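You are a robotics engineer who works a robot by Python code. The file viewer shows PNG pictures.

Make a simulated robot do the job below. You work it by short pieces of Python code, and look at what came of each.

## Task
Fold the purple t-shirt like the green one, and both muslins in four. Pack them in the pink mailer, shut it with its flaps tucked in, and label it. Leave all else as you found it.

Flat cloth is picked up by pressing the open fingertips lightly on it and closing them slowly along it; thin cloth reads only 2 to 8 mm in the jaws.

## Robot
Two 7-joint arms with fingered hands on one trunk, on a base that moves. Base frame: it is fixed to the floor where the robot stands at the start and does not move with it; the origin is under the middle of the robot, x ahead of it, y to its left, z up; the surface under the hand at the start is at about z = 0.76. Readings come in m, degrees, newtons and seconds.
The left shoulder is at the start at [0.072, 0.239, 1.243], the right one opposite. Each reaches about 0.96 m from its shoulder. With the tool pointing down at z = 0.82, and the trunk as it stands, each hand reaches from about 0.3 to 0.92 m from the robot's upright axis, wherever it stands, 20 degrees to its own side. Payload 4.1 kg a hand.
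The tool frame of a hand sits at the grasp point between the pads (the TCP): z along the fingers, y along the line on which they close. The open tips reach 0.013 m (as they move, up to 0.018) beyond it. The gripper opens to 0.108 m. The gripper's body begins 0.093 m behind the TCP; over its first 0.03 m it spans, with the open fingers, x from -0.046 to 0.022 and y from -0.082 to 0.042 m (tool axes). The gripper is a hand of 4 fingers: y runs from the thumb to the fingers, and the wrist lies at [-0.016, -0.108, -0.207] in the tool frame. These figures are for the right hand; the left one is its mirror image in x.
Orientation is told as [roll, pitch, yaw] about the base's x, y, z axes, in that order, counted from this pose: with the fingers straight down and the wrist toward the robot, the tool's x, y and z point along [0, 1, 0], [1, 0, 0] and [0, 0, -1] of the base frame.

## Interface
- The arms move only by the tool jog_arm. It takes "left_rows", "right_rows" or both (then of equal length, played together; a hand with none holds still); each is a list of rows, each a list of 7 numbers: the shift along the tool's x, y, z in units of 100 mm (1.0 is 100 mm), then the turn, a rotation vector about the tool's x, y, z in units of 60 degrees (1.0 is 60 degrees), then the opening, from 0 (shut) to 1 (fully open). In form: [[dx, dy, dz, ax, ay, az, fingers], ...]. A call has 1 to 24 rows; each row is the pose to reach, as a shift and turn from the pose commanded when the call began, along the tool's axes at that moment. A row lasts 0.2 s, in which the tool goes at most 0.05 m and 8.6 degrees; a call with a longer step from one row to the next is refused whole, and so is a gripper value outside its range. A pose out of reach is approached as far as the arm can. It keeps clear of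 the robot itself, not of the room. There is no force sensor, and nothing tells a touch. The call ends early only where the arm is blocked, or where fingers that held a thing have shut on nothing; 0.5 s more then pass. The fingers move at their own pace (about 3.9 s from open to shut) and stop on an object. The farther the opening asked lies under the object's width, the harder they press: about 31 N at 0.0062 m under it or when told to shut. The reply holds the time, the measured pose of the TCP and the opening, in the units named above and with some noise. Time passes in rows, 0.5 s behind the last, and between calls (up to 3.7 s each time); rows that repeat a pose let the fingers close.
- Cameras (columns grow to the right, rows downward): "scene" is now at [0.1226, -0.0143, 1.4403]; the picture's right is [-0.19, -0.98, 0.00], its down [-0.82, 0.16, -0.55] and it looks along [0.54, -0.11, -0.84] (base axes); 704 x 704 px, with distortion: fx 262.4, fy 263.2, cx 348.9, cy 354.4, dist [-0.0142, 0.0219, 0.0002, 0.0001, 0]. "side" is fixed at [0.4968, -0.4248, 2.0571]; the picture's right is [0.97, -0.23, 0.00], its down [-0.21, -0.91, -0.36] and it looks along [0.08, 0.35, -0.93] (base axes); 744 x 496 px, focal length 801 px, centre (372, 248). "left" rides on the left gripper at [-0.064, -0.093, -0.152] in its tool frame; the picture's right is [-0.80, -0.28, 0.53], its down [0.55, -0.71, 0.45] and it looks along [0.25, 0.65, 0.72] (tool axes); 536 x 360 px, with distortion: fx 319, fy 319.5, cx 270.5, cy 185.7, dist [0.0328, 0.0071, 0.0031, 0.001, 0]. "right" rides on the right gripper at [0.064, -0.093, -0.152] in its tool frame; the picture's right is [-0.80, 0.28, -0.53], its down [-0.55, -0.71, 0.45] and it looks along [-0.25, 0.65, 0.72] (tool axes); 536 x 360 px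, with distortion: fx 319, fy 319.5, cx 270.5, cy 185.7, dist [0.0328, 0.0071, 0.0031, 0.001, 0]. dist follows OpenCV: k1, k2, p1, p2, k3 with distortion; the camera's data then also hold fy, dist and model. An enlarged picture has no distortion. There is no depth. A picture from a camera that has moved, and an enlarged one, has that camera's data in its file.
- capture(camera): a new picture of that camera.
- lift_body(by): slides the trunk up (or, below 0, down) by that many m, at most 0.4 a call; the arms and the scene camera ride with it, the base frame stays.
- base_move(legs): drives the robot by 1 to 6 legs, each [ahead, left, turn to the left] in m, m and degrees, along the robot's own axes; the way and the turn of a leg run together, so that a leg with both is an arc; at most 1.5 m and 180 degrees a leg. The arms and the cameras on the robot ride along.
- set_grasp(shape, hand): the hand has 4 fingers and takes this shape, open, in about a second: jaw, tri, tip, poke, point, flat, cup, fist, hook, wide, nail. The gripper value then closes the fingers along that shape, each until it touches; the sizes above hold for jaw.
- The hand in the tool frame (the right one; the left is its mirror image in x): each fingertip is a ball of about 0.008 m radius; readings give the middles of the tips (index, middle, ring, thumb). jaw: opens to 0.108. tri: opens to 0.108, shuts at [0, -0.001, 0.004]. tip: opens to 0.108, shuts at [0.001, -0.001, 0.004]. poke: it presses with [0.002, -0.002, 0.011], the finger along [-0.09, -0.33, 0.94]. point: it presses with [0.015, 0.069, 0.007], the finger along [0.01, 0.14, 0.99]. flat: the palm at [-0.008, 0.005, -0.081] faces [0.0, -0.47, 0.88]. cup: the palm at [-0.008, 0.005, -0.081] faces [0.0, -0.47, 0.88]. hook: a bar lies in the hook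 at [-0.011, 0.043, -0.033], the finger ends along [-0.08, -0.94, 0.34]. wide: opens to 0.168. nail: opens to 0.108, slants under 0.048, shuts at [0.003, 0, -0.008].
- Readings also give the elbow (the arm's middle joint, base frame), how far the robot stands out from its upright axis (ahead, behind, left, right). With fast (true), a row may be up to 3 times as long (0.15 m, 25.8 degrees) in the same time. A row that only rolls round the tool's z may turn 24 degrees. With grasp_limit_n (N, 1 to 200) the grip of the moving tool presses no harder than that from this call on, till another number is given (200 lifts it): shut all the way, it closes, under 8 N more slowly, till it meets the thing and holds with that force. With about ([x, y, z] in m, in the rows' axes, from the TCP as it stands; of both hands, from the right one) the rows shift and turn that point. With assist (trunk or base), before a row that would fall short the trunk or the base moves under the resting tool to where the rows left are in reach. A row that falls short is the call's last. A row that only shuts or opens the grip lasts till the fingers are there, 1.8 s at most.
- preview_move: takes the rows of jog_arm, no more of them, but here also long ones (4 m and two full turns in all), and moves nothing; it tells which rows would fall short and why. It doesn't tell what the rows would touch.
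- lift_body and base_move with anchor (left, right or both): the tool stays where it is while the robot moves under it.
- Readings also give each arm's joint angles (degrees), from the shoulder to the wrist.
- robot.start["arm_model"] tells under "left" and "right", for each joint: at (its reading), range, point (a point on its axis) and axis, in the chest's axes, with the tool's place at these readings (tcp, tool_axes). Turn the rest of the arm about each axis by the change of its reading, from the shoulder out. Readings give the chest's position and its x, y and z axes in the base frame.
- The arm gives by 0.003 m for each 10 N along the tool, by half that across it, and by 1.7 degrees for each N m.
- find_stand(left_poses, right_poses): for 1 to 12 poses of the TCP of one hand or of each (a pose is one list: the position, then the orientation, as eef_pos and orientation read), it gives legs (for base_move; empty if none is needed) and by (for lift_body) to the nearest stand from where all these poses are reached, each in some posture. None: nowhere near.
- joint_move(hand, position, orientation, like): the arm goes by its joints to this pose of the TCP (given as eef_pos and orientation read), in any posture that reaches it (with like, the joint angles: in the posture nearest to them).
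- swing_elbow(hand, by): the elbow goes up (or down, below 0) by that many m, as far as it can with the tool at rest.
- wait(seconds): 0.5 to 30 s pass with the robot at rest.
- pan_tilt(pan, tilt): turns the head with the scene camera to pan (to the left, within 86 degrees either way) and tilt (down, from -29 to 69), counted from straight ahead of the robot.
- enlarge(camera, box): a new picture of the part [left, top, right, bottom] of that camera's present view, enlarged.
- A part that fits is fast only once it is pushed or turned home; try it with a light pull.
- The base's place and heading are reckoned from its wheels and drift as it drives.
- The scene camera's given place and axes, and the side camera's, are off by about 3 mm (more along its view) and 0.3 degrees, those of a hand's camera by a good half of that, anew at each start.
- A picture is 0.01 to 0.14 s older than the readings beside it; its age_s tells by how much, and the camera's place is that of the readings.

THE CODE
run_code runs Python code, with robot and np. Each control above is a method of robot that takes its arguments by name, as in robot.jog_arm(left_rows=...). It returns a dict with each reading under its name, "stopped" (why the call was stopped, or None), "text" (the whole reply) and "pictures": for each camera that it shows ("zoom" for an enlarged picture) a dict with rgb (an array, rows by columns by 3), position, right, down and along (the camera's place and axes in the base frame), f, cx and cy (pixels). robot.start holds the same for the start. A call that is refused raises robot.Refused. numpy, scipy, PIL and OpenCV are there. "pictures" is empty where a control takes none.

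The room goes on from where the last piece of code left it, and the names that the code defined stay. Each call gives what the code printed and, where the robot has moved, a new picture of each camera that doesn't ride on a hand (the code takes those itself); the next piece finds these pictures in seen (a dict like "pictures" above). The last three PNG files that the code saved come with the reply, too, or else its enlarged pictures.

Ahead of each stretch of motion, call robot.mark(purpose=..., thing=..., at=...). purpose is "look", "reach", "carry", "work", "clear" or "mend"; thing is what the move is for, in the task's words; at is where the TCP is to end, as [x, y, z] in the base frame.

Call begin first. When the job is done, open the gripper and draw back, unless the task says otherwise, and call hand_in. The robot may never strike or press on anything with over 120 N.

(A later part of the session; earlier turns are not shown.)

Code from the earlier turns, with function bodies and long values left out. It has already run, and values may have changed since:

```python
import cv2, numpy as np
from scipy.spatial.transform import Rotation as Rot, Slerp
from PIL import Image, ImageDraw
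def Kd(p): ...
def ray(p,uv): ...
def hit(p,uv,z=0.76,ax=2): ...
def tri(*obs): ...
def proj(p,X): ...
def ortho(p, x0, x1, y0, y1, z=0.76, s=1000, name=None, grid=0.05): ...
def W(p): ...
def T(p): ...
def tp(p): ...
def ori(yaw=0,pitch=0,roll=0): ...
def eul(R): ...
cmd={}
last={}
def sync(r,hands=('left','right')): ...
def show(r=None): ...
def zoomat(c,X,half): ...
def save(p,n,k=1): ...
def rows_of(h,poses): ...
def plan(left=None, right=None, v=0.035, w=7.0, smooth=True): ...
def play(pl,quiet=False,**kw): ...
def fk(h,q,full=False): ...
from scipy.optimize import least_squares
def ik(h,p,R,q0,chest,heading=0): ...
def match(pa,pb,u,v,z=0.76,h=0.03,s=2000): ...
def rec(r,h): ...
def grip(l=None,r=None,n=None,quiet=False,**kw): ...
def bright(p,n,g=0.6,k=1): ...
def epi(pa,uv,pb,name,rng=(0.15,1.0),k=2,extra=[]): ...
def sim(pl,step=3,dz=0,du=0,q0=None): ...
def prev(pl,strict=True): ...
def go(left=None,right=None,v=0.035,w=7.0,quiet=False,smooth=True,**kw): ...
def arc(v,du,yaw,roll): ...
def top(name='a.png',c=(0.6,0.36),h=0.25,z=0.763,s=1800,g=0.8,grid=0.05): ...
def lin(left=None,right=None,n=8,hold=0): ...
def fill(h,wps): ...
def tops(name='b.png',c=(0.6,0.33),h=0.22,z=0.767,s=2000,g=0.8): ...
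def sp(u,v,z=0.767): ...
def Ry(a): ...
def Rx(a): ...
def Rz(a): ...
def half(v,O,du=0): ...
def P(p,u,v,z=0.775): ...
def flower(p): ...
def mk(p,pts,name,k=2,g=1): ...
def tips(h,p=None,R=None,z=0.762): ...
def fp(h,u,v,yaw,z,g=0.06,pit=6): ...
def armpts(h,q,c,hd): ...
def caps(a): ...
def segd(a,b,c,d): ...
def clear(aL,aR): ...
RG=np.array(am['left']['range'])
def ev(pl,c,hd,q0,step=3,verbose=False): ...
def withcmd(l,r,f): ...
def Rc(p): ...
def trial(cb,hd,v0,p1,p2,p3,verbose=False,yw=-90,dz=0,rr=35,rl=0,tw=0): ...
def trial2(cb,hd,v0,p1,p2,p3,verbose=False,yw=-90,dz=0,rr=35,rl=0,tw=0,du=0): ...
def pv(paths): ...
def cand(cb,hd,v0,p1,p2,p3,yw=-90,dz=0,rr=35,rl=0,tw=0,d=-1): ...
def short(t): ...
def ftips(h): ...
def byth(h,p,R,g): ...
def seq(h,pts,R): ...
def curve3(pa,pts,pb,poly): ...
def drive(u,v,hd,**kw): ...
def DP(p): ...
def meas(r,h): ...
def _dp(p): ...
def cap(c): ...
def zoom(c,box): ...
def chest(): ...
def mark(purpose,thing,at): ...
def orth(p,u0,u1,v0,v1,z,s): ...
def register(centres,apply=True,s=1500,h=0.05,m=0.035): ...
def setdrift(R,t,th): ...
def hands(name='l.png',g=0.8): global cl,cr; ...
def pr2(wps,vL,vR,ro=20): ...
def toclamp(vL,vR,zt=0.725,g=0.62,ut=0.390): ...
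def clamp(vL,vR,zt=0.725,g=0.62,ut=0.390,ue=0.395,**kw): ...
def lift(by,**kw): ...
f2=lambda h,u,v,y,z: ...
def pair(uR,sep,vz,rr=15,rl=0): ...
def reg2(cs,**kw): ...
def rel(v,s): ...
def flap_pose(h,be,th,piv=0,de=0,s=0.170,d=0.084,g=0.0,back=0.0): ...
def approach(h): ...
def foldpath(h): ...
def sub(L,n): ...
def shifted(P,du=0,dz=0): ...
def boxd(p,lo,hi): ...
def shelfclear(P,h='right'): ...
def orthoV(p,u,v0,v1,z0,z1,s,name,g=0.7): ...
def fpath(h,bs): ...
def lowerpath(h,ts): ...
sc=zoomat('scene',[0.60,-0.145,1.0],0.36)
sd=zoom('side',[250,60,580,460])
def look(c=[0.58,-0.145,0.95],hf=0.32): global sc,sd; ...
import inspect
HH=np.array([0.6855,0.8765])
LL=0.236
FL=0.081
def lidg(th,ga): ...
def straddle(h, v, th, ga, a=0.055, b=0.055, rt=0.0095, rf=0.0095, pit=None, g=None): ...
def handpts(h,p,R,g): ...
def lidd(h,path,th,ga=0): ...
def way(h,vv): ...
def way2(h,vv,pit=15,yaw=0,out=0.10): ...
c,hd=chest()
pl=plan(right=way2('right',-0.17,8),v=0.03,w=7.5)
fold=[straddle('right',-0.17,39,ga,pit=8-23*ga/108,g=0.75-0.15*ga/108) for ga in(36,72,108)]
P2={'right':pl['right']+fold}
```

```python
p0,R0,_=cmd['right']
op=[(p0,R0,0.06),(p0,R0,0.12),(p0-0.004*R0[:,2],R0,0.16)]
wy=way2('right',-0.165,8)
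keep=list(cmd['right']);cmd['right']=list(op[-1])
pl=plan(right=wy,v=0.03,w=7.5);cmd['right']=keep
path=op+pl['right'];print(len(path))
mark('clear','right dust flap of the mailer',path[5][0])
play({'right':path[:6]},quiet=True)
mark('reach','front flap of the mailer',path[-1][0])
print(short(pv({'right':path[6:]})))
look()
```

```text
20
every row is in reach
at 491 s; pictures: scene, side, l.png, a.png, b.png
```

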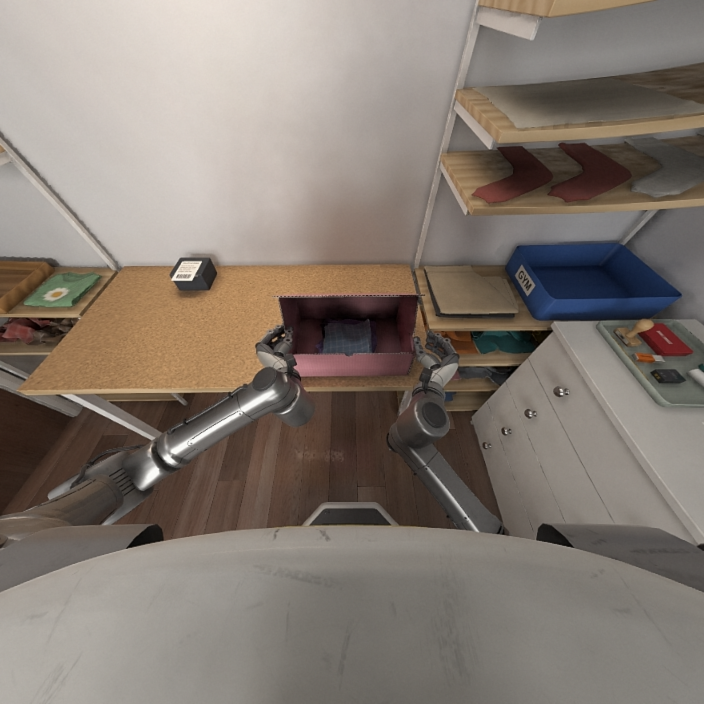

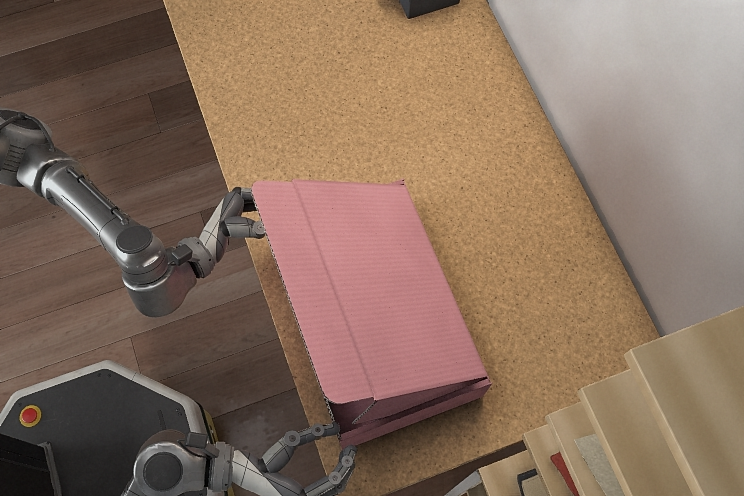

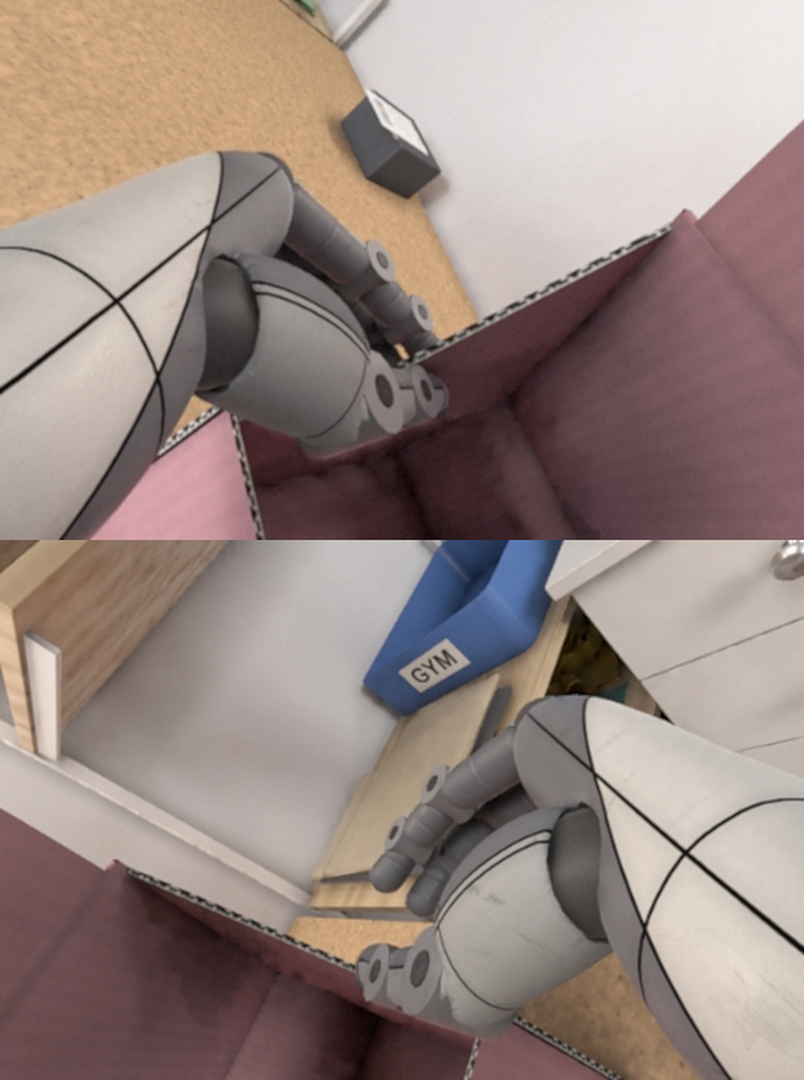

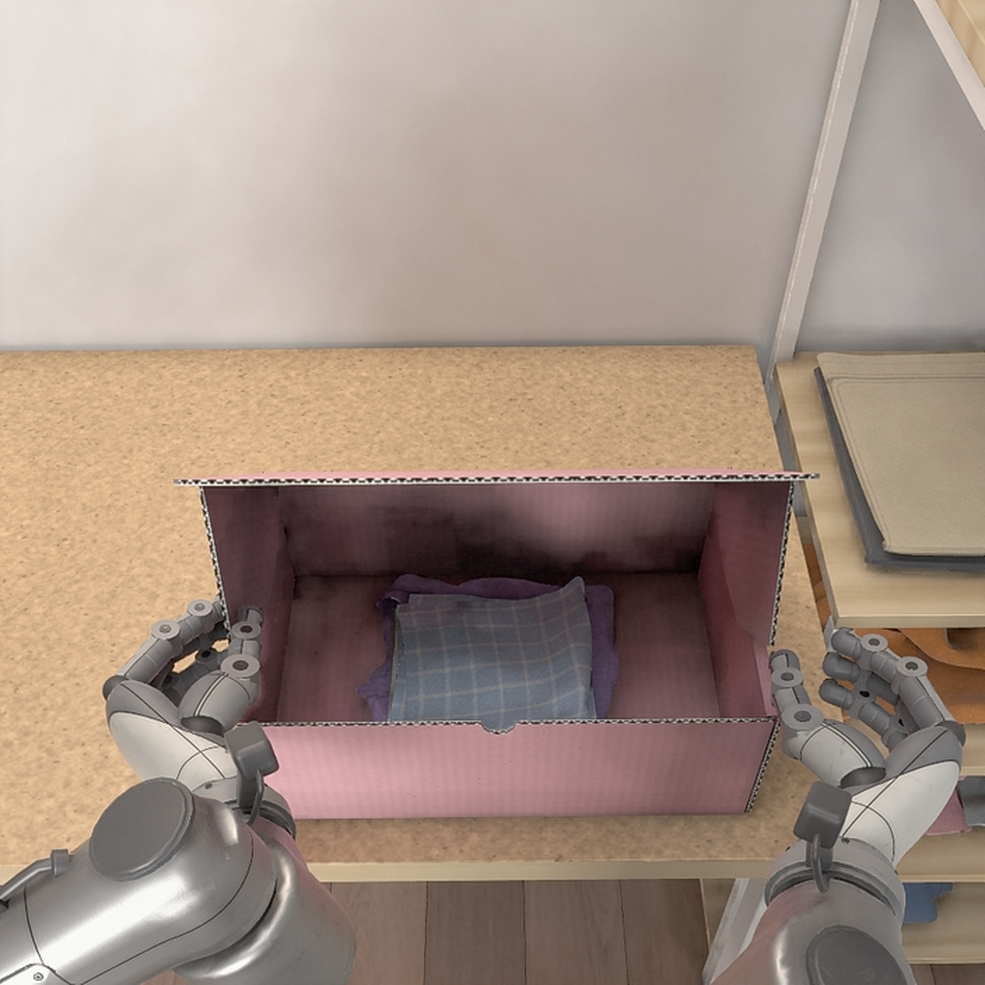

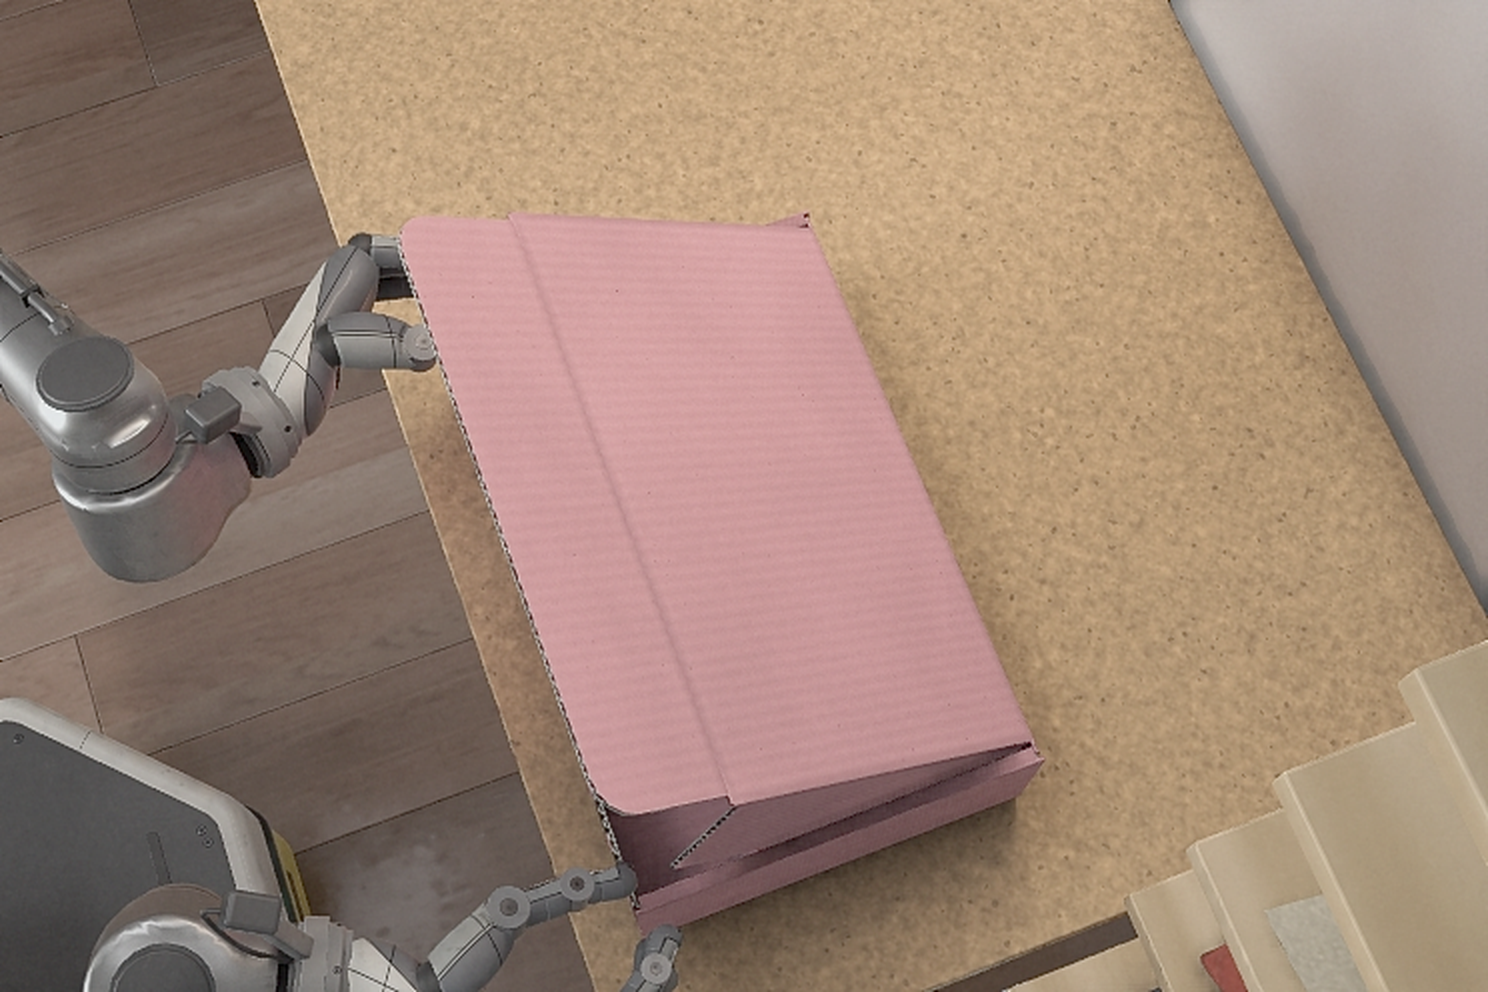

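```python
print(lidd('right',path[6:],39.3))
play({'right':path[6:]})
look(c=[0.55,-0.145,1.0])
```

```text
[101.  90.  73.  61.  56.  44.  28.  38.  51.  44.  18.   1.   2.   1.]
left p [0.4993 0.0192 0.916 ] rpy [-81.4   5.8  74.9] err_mm [-0.8  1.1 -0.7] w 0.0003 q [17.4, 33.4, -48.0, 124.8, 137.5, 89.2, -17.2]
right p [ 0.4818 -0.2106  1.0758] rpy [ 73.1   7.5 -75.7] err_mm [-1.1  0.1  1.5] w 0.0807 q [20.4, -0.1, -46.1, 119.9, -54.3, -98.7, 135.2]
at 495 s; pictures: scene, side, l.png, a.png, b.png
```

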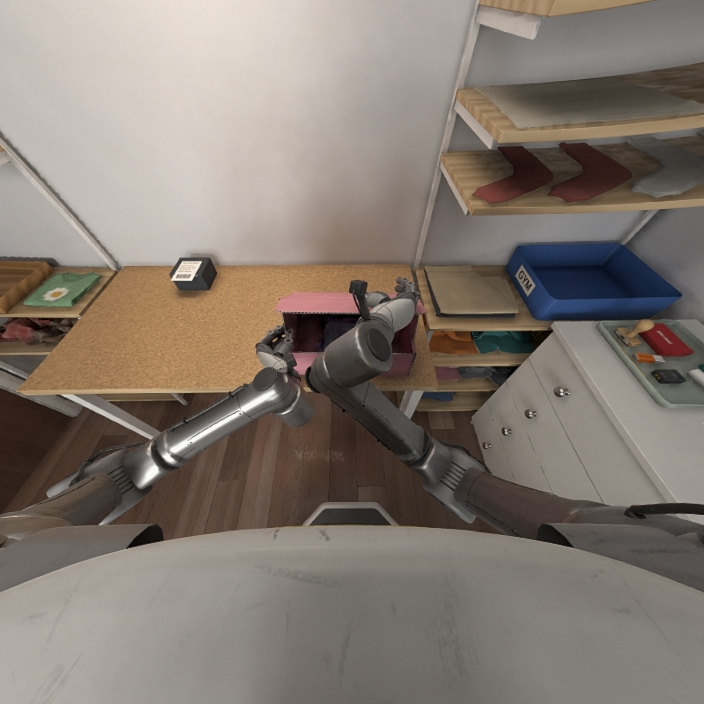

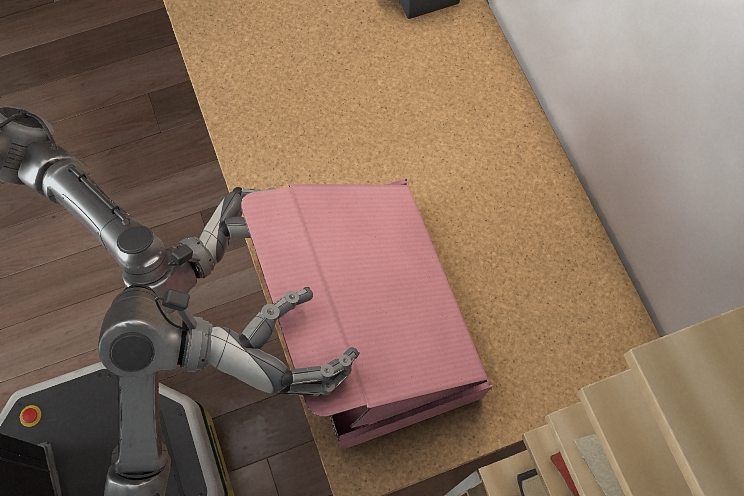

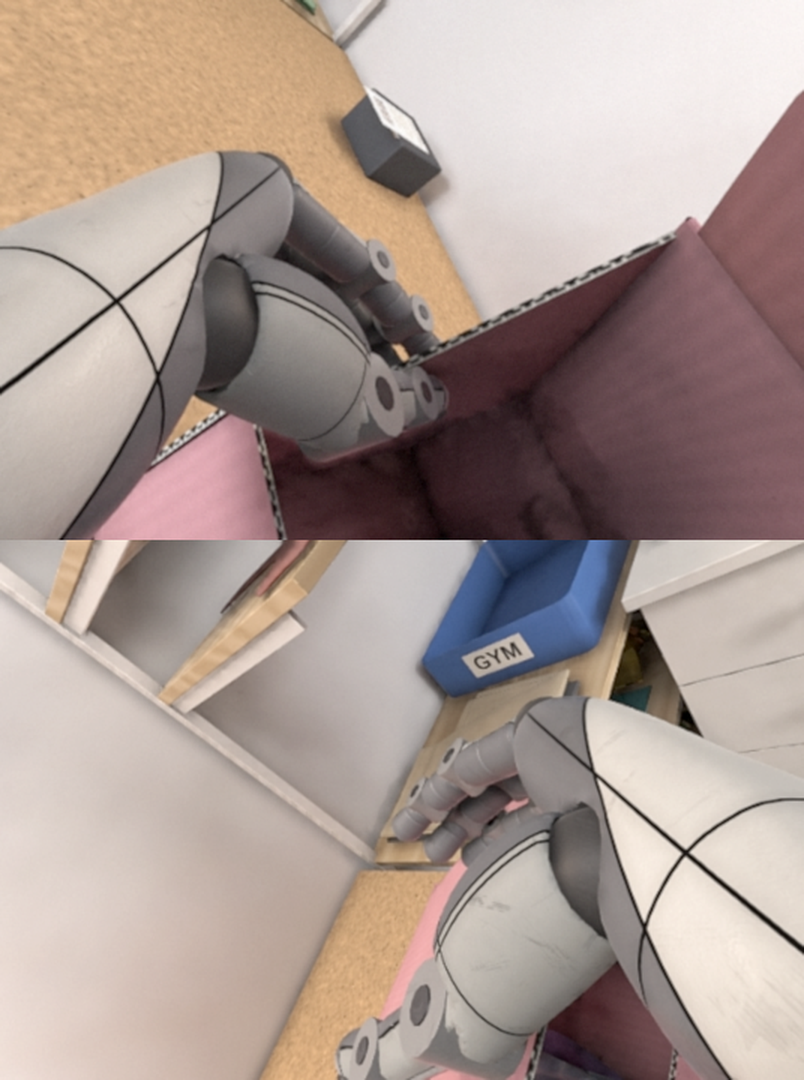

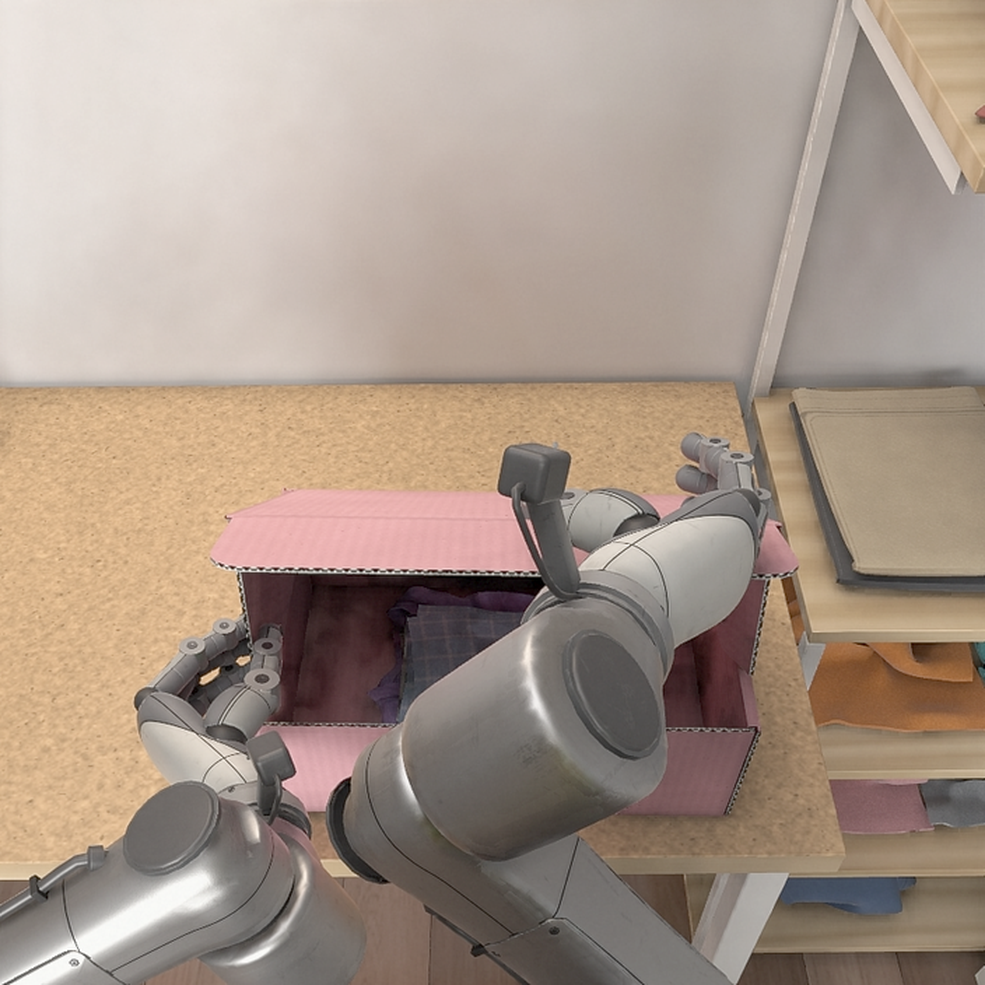

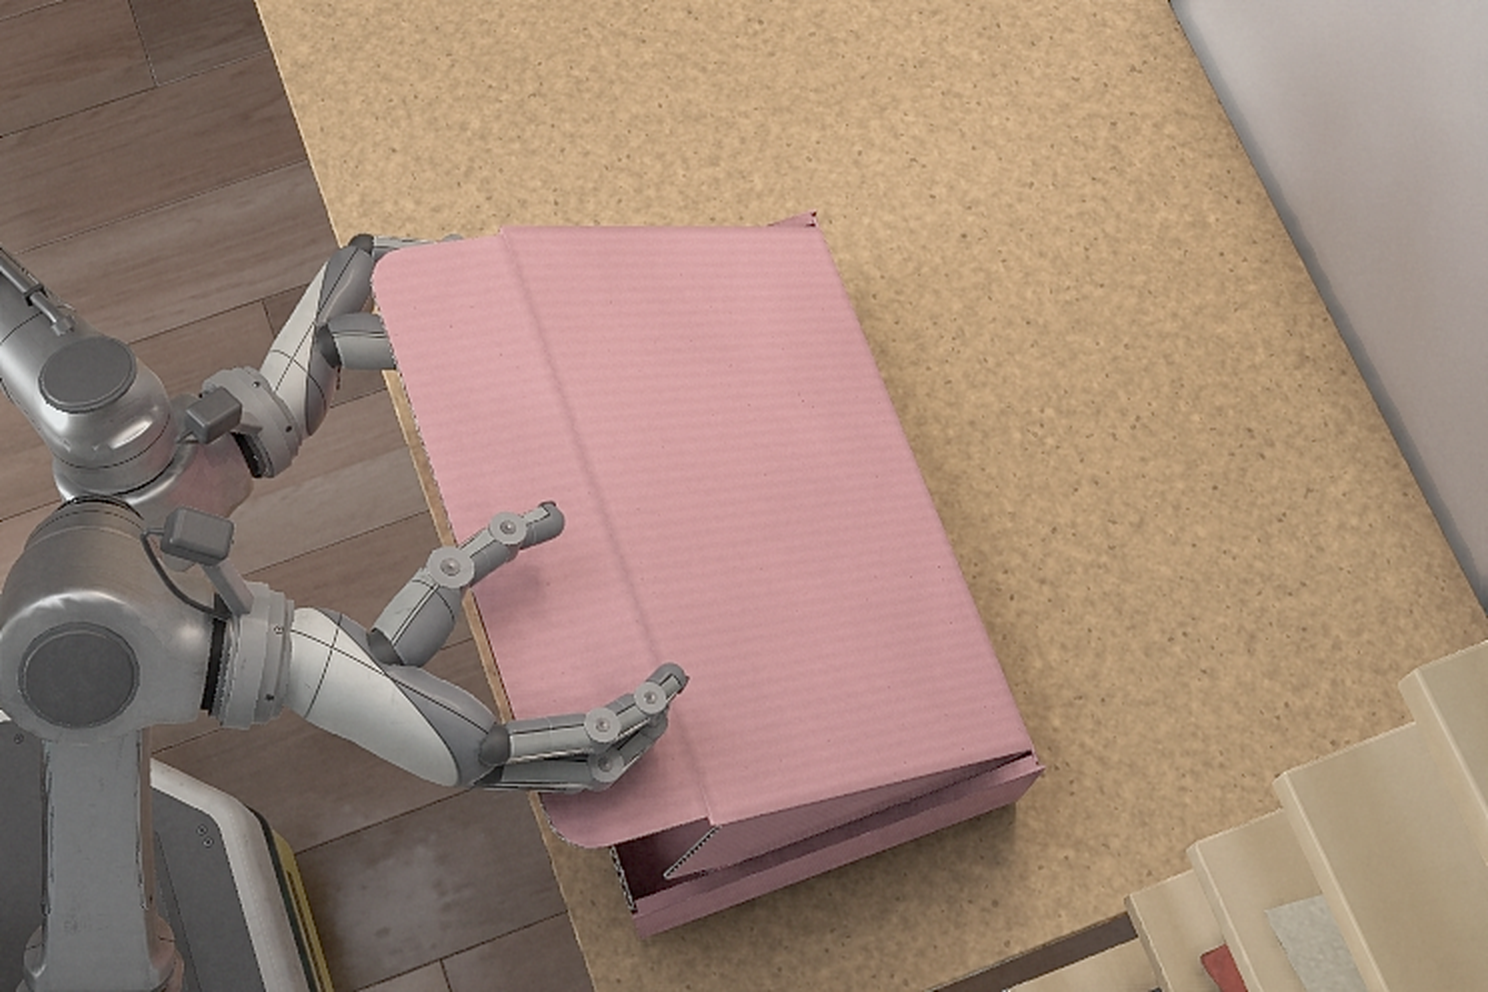

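```python
import types,dis
def gl(fn):
    out=set()
    def rec_(co):
        for i in dis.get_instructions(co):
            if i.opname=='LOAD_GLOBAL': out.add(i.argval)
        for k in co.co_consts:
            if isinstance(k,types.CodeType): rec_(k)
    rec_(fn.__code__);return out
G_=globals()
for n_ in ['ori','eul','meas','sync','show','cap','zoom','zoomat','rows_of','fill','plan','play','prev','ik','fk','chest','armpts','clear','register','setdrift','drive','lift','ortho','top','tops','T','DP','W','tp','shelfclear','ray','mk','orthoV']:
    print(n_,sorted(x for x in gl(G_[n_]) if x in G_ and not callable(G_[x]) and not isinstance(G_[x],types.ModuleType)))
R0=np.array([[0,1,0],[1,0,0],[0,0,-1.]]).T
print(eul(cmd['right'][1]),eul(ori(10,20,5)))
show()
```

```text
ori ['R0']
eul ['R0']
meas ['DR']
sync ['cmd', 'last']
show ['cmd', 'last']
cap []
zoom []
zoomat []
rows_of ['cmd']
fill ['cmd']
plan []
play ['cmd', 'last', 'robot']
prev ['robot']
ik ['AM']
fk ['AM']
chest ['DR']
armpts []
clear []
register []
setdrift ['DR', 'cmd']
drive ['cmd', 'robot']
lift ['cmd', 'robot']
ortho []
top []
tops []
T ['RT']
DP ['DR']
W ['RT']
tp ['RT']
shelfclear []
ray []
mk []
orthoV []
[ 73.5737   8.1049 -75.6657] [ 5. 20. 10.]
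left p [0.4993 0.0192 0.916 ] rpy [-81.4   5.8  74.9] err_mm [-0.8  1.1 -0.7] w 0.0003 q [17.4, 33.4, -48.0, 124.8, 137.5, 89.2, -17.2]
right p [ 0.4818 -0.2106  1.0758] rpy [ 73.1   7.5 -75.7] err_mm [-1.1  0.1  1.5] w 0.0807 q [20.4, -0.1, -46.1, 119.9, -54.3, -98.7, 135.2]
at 495 s; pictures: none, as the robot has not moved
```

```python
from PIL import ImageDraw
def model(x):
    hu,vc,yw,th,ga=x;t,g_=np.radians([th,ga]);Rz_=Rot.from_euler('z',yw,degrees=True).as_matrix()
    def Wd(u,v,z): return np.array([hu,vc,0])+Rz_@np.array([u,v,z])
    cu,cz=-LL*np.cos(t),0.8765+LL*np.sin(t);fu,fz=cu-FL*np.cos(t-g_),cz+FL*np.sin(t-g_)
    w=0.167;m={}
    for n,s in(('L',1),('R',-1)):
        m['H'+n]=Wd(0,s*w,0.8765);m['C'+n]=Wd(cu,s*w,cz);m['c'+n]=Wd(cu,s*0.162,cz);m['T'+n]=Wd(fu,s*0.162,fz);m['t'+n]=Wd(fu,s*0.145,fz)
        m['F'+n]=Wd(-0.2385,s*0.178,0.876);m['B'+n]=Wd(0.002,s*0.178,0.876);m['f'+n]=Wd(-0.2385,s*0.178,0.761);m['b'+n]=Wd(0.002,s*0.178,0.761)
    m['N']=Wd(-0.2385,0,0.876)
    return m
EDG=[('HL','HR'),('HL','CL'),('HR','CR'),('CL','CR'),('cL','TL'),('cR','TR'),('TL','TR'),('FL','FR'),('FL','BL'),('FR','BR'),('FL','fL'),('FR','fR'),('fL','fR'),('fR','bR'),('bR','BR')]
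def over(p,x,name,k=2,g=0.7):
    m=model(x);I=Image.fromarray((255*(p['rgb']/255.)**g).astype(np.uint8));I=I.resize((int(I.width*k),int(I.height*k)),Image.LANCZOS);d=ImageDraw.Draw(I)
    for a_,b_ in EDG:
        pts=proj(p,[m[a_]+(m[b_]-m[a_])*t for t in np.linspace(0,1,12)])
        pts=[tuple((q_+0.5)*k) for q_ in pts if q_[0]>-5000]
        if len(pts)>1:d.line(pts,fill=(0,255,0),width=1)
    I.save(name)
def fitbox(obs,x0,free=(0,1,2,3,4)):
    x0=np.array(x0,float);free=list(free)
    def res(z):
        x=x0.copy();x[free]=z;m=model(x);r=[]
        for p,k,key,uv in obs:
            uv=np.array(uv)/k-0.5
            if isinstance(key,tuple):
                A,B=proj(p,[m[key[0]],m[key[1]]]);n=np.array([-(B-A)[1],(B-A)[0]]);r.append((uv-A)@n/np.linalg.norm(n))
            else: r+=list(proj(p,m[key])[0]-uv)
        return r
    s=least_squares(res,x0[free],x_scale=np.array([.01,.01,1,1,1])[free]);x=x0.copy();x[free]=s.x;return x,np.round(s.fun,1)
obs=[(sd,2,'CL',(501,229)),(sd,2,'CR',(718,825)),(sd,2,'HR',(1032,757)),(sd,2,'FR',(636,912)),(sd,2,'BL',(816,212)),(sd,2,('TL','TR'),(375,290)),(sd,2,('TL','TR'),(545,815)),
     (sc,1.4,'CL',(225,518)),(sc,1.4,'FR',(757,729)),(sc,1.4,'fR',(727,816)),(sc,1.4,('TL','TR'),(240,570)),(sc,1.4,('TL','TR'),(770,577)),(sc,1.4,('FL','FR'),(300,726))]
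BX,r_=fitbox(obs,[0.685,-0.145,0,36,20]);print(BX.round(4),r_)
over(sc,BX,'a.png',1.4);over(sd,BX,'b.png',2)
```

```text
[ 0.6878 -0.1504 -0.6373 37.3944 13.6702] [ 3.1 -1.8 -0.5 -3.5  2.4 -4.2 -0.3  1.7  2.7  2.5  2.2  2.9  1.1  3.5
  0.9  4.1  0.6  3.5 -1.8  0.2 -3.4]
at 495 s; pictures: a.png, b.png
```

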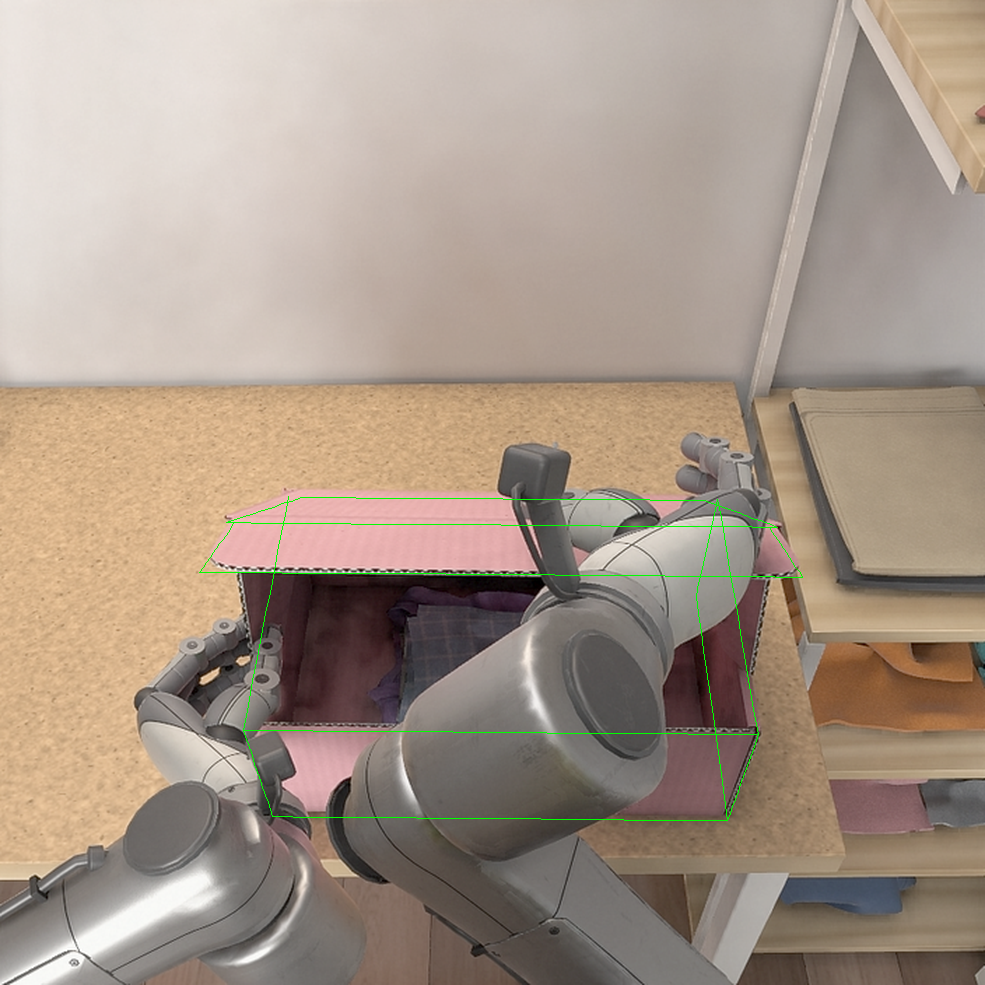

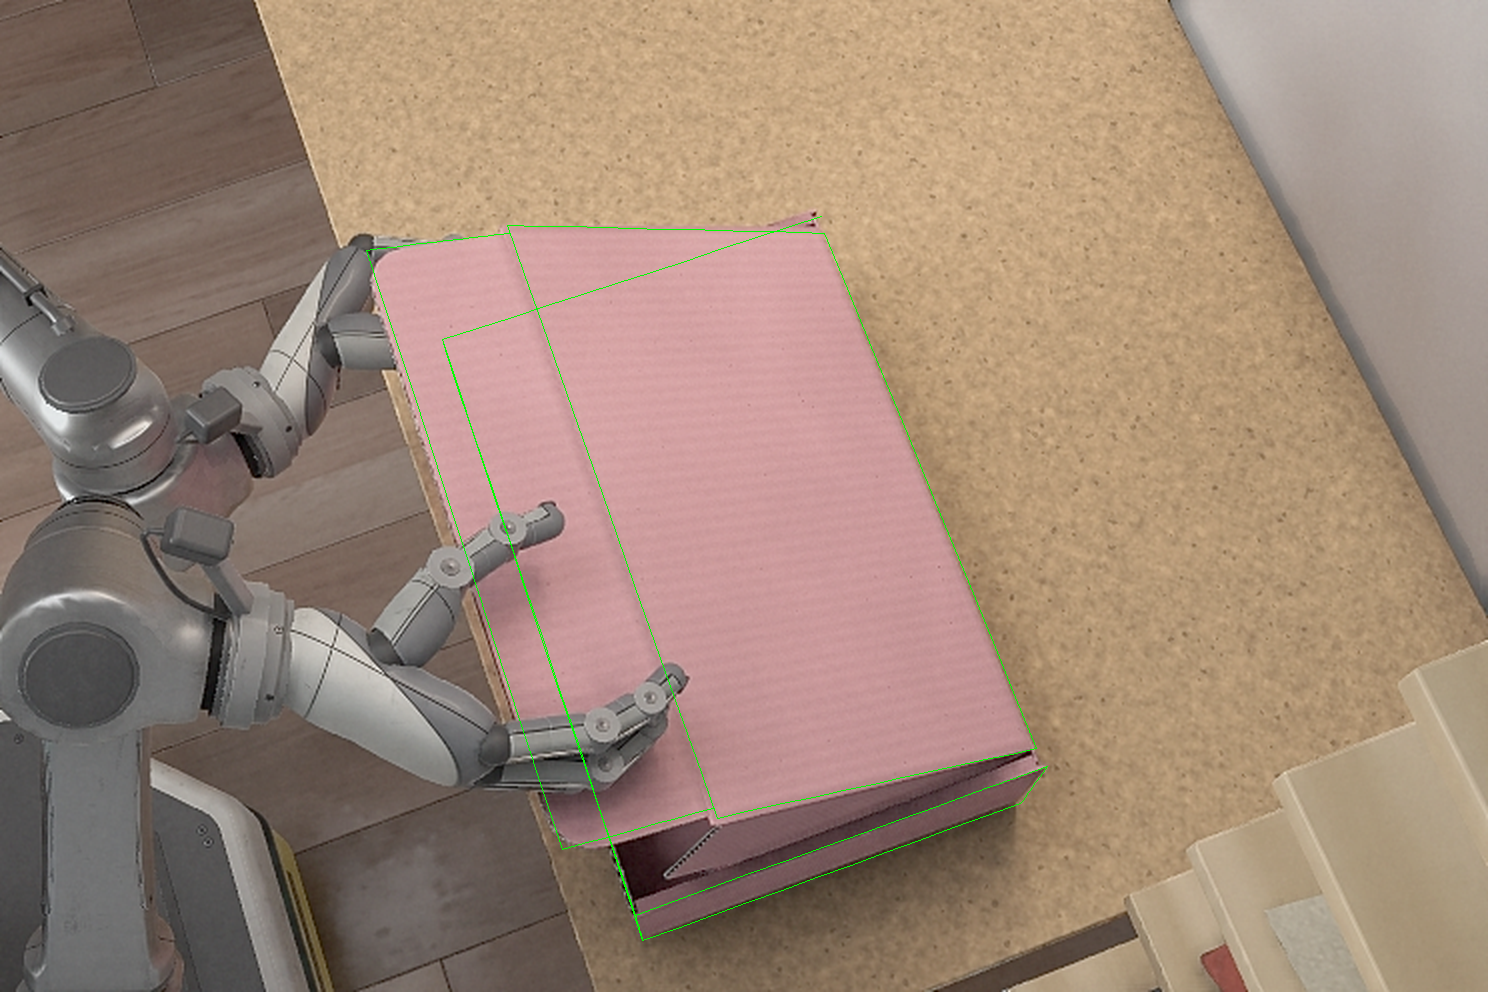

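```python
HH=np.array([0.689,0.8765]);VV=-0.17
c,hd=chest()
pa,Ra,_=cmd['right'];s0=straddle('right',VV,38,6,rt=0.02,pit=6,g=0.75);sl=Slerp([0,1],Rot.from_matrix([Ra,s0[1]]))
wy=[(pa+[0.008,0.0,0.028],sl(0.2).as_matrix(),0.75),(np.array([0.505,-0.195,1.108]),sl(0.55).as_matrix(),0.75),(s0[0]+[0,0,0.02],sl(0.9).as_matrix(),0.75),s0]
pl=plan(right=wy,v=0.03,w=8);print(len(pl['right']),lidd('right',pl['right'],38.5,5),np.round(eul(s0[1])),s0[0])
fold=[straddle('right',VV,37,ga,pit=6-22*ga/108,g=0.75-0.15*ga/108) for ga in(36,72,108)]
print(pv({'right':pl['right']+fold})[:400])
P2={'right':pl['right']+fold};P2['left']=[tuple(cmd['left'])]*len(P2['right'])
print(ev(P2,c,hd,{h:last[h+'_joint angles'] for h in P2},step=3,verbose=True)[:3])
```

```text
16 [ 2. 12. 31. 41. 41. 40. 40. 41. 40. 37. 34. 32. 30. 25. 20. 16.] [0. 6. 0.] [ 0.5135 -0.1665  1.066 ]
every row is in reach
right fingertips at the last pose, as now bent (base frame): [[0.577, -0.06, 0.993], [0.579, -0.079, 0.993], [0.584, -0.095, 0.998], [0.487, -0.088, 0.967]]
0 [ 18.  33. -48. 124. 138.  89. -17.] [ 21.   1. -45. 120. -52. -98. 133.] [0. 0.] cl 0.12 elL [0.12 0.28 0.94] elR [ 0.14 -0.36  0.89]
3 [ 18.  33. -48. 124. 138.  89. -17.] [  29.    5.  -42.  128.  -35. -106.  112.] [0. 0.] cl 0.17 elL [0.12 0.28 0.94] elR [ 0.19 -0.38  0.92]
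6 [ 18.  33. -48. 124. 138.  89. -17.] [  36.    8.  -37.  129.  -16. -112.   95.] [0. 0.] cl 0.19 elL [0.12 0.28 0.94] elR [ 0.24 -0.39  0.95]
9 [ 18.  33. -48. 124. 138.  89. -17.] [  52.   27.  -45.  130.   18. -114.  103.] [0. 0.] cl 0.18 elL [0.12 0.28 0.94] elR [ 0.31 -0.49  1.06]
12 [ 18.  33. -48. 124. 138.  89. -17.] [  58.   26.  -45.  122.   33. -113.   87.] [0. 0.] cl 0.17 elL [0.12 0.28 0.94] elR [ 0.33 -0.47  1.09]
15 [ 18.  33. -48. 124. 138.  89. -17.] [  61.   26.  -47.  116.   41. -113.   75.] [0. 0.] cl 0.16 elL [0.12 0.28 0.94] elR [ 0.34 -0.47  1.11]
18 [ 18.  33. -48. 124. 138.  89. -17.] [ 51.  30. -66. 121.   6. -99.  82.] [0. 0.] cl 0.08 elL [0.12 0.28 0.94] elR [ 0.3  -0.5   1.05]
(np.float64(0.007049908001092451), np.float64(0.0758926995086335), np.float64(1.0000000000000142))
at 495 s; pictures: scene, side
```

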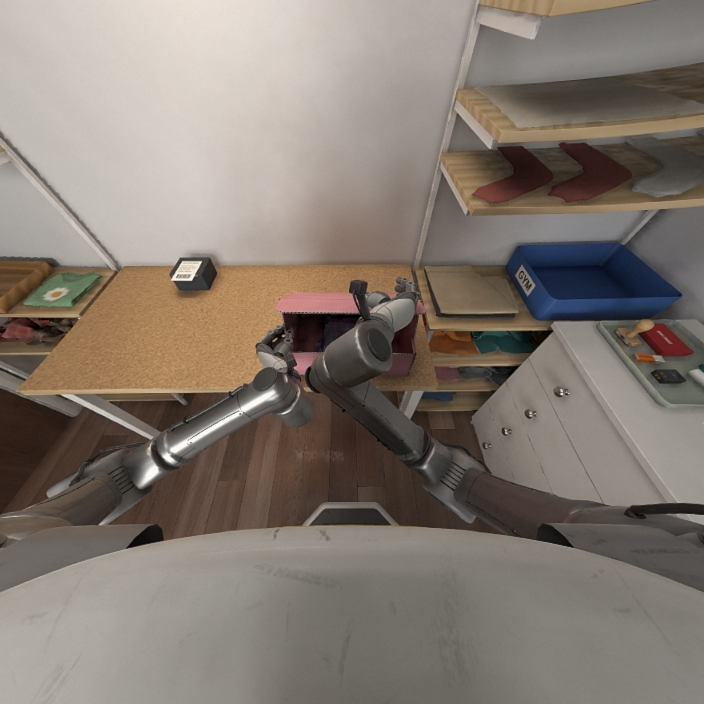

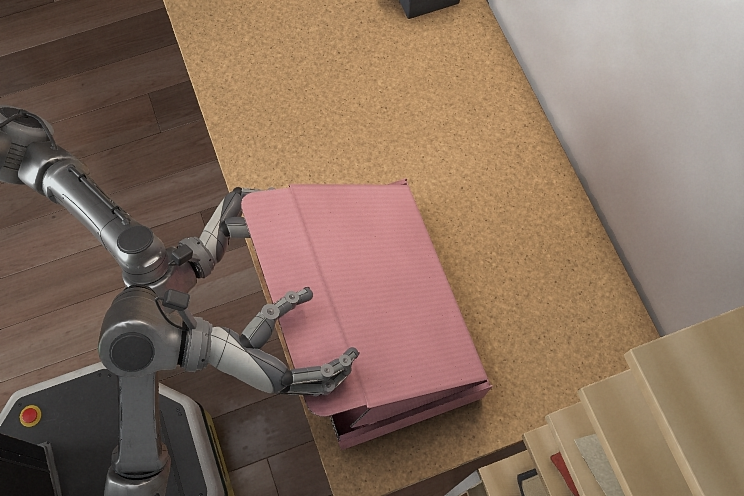

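```python
mark('mend','front flap of the mailer',s0[0])
play(pl)
look(c=[0.55,-0.145,1.0])
over(sc,BX,'a.png',1.4);over(sd,BX,'b.png',2)
```

```text
left p [0.4991 0.0192 0.9163] rpy [-81.3   5.9  74.9] err_mm [-1.   1.1 -0.4] w 0.0 q [17.3, 33.5, -48.0, 125.0, 137.5, 89.3, -17.3]
right p [ 0.5135 -0.1663  1.0667] rpy [-0.1  6.4 -0.1] err_mm [-0.   0.2  0.7] w 0.0807 q [71.6, 35.9, -60.2, 118.5, 52.1, -101.6, 86.9]
at 499 s; pictures: scene, side, l.png, a.png, b.png
```

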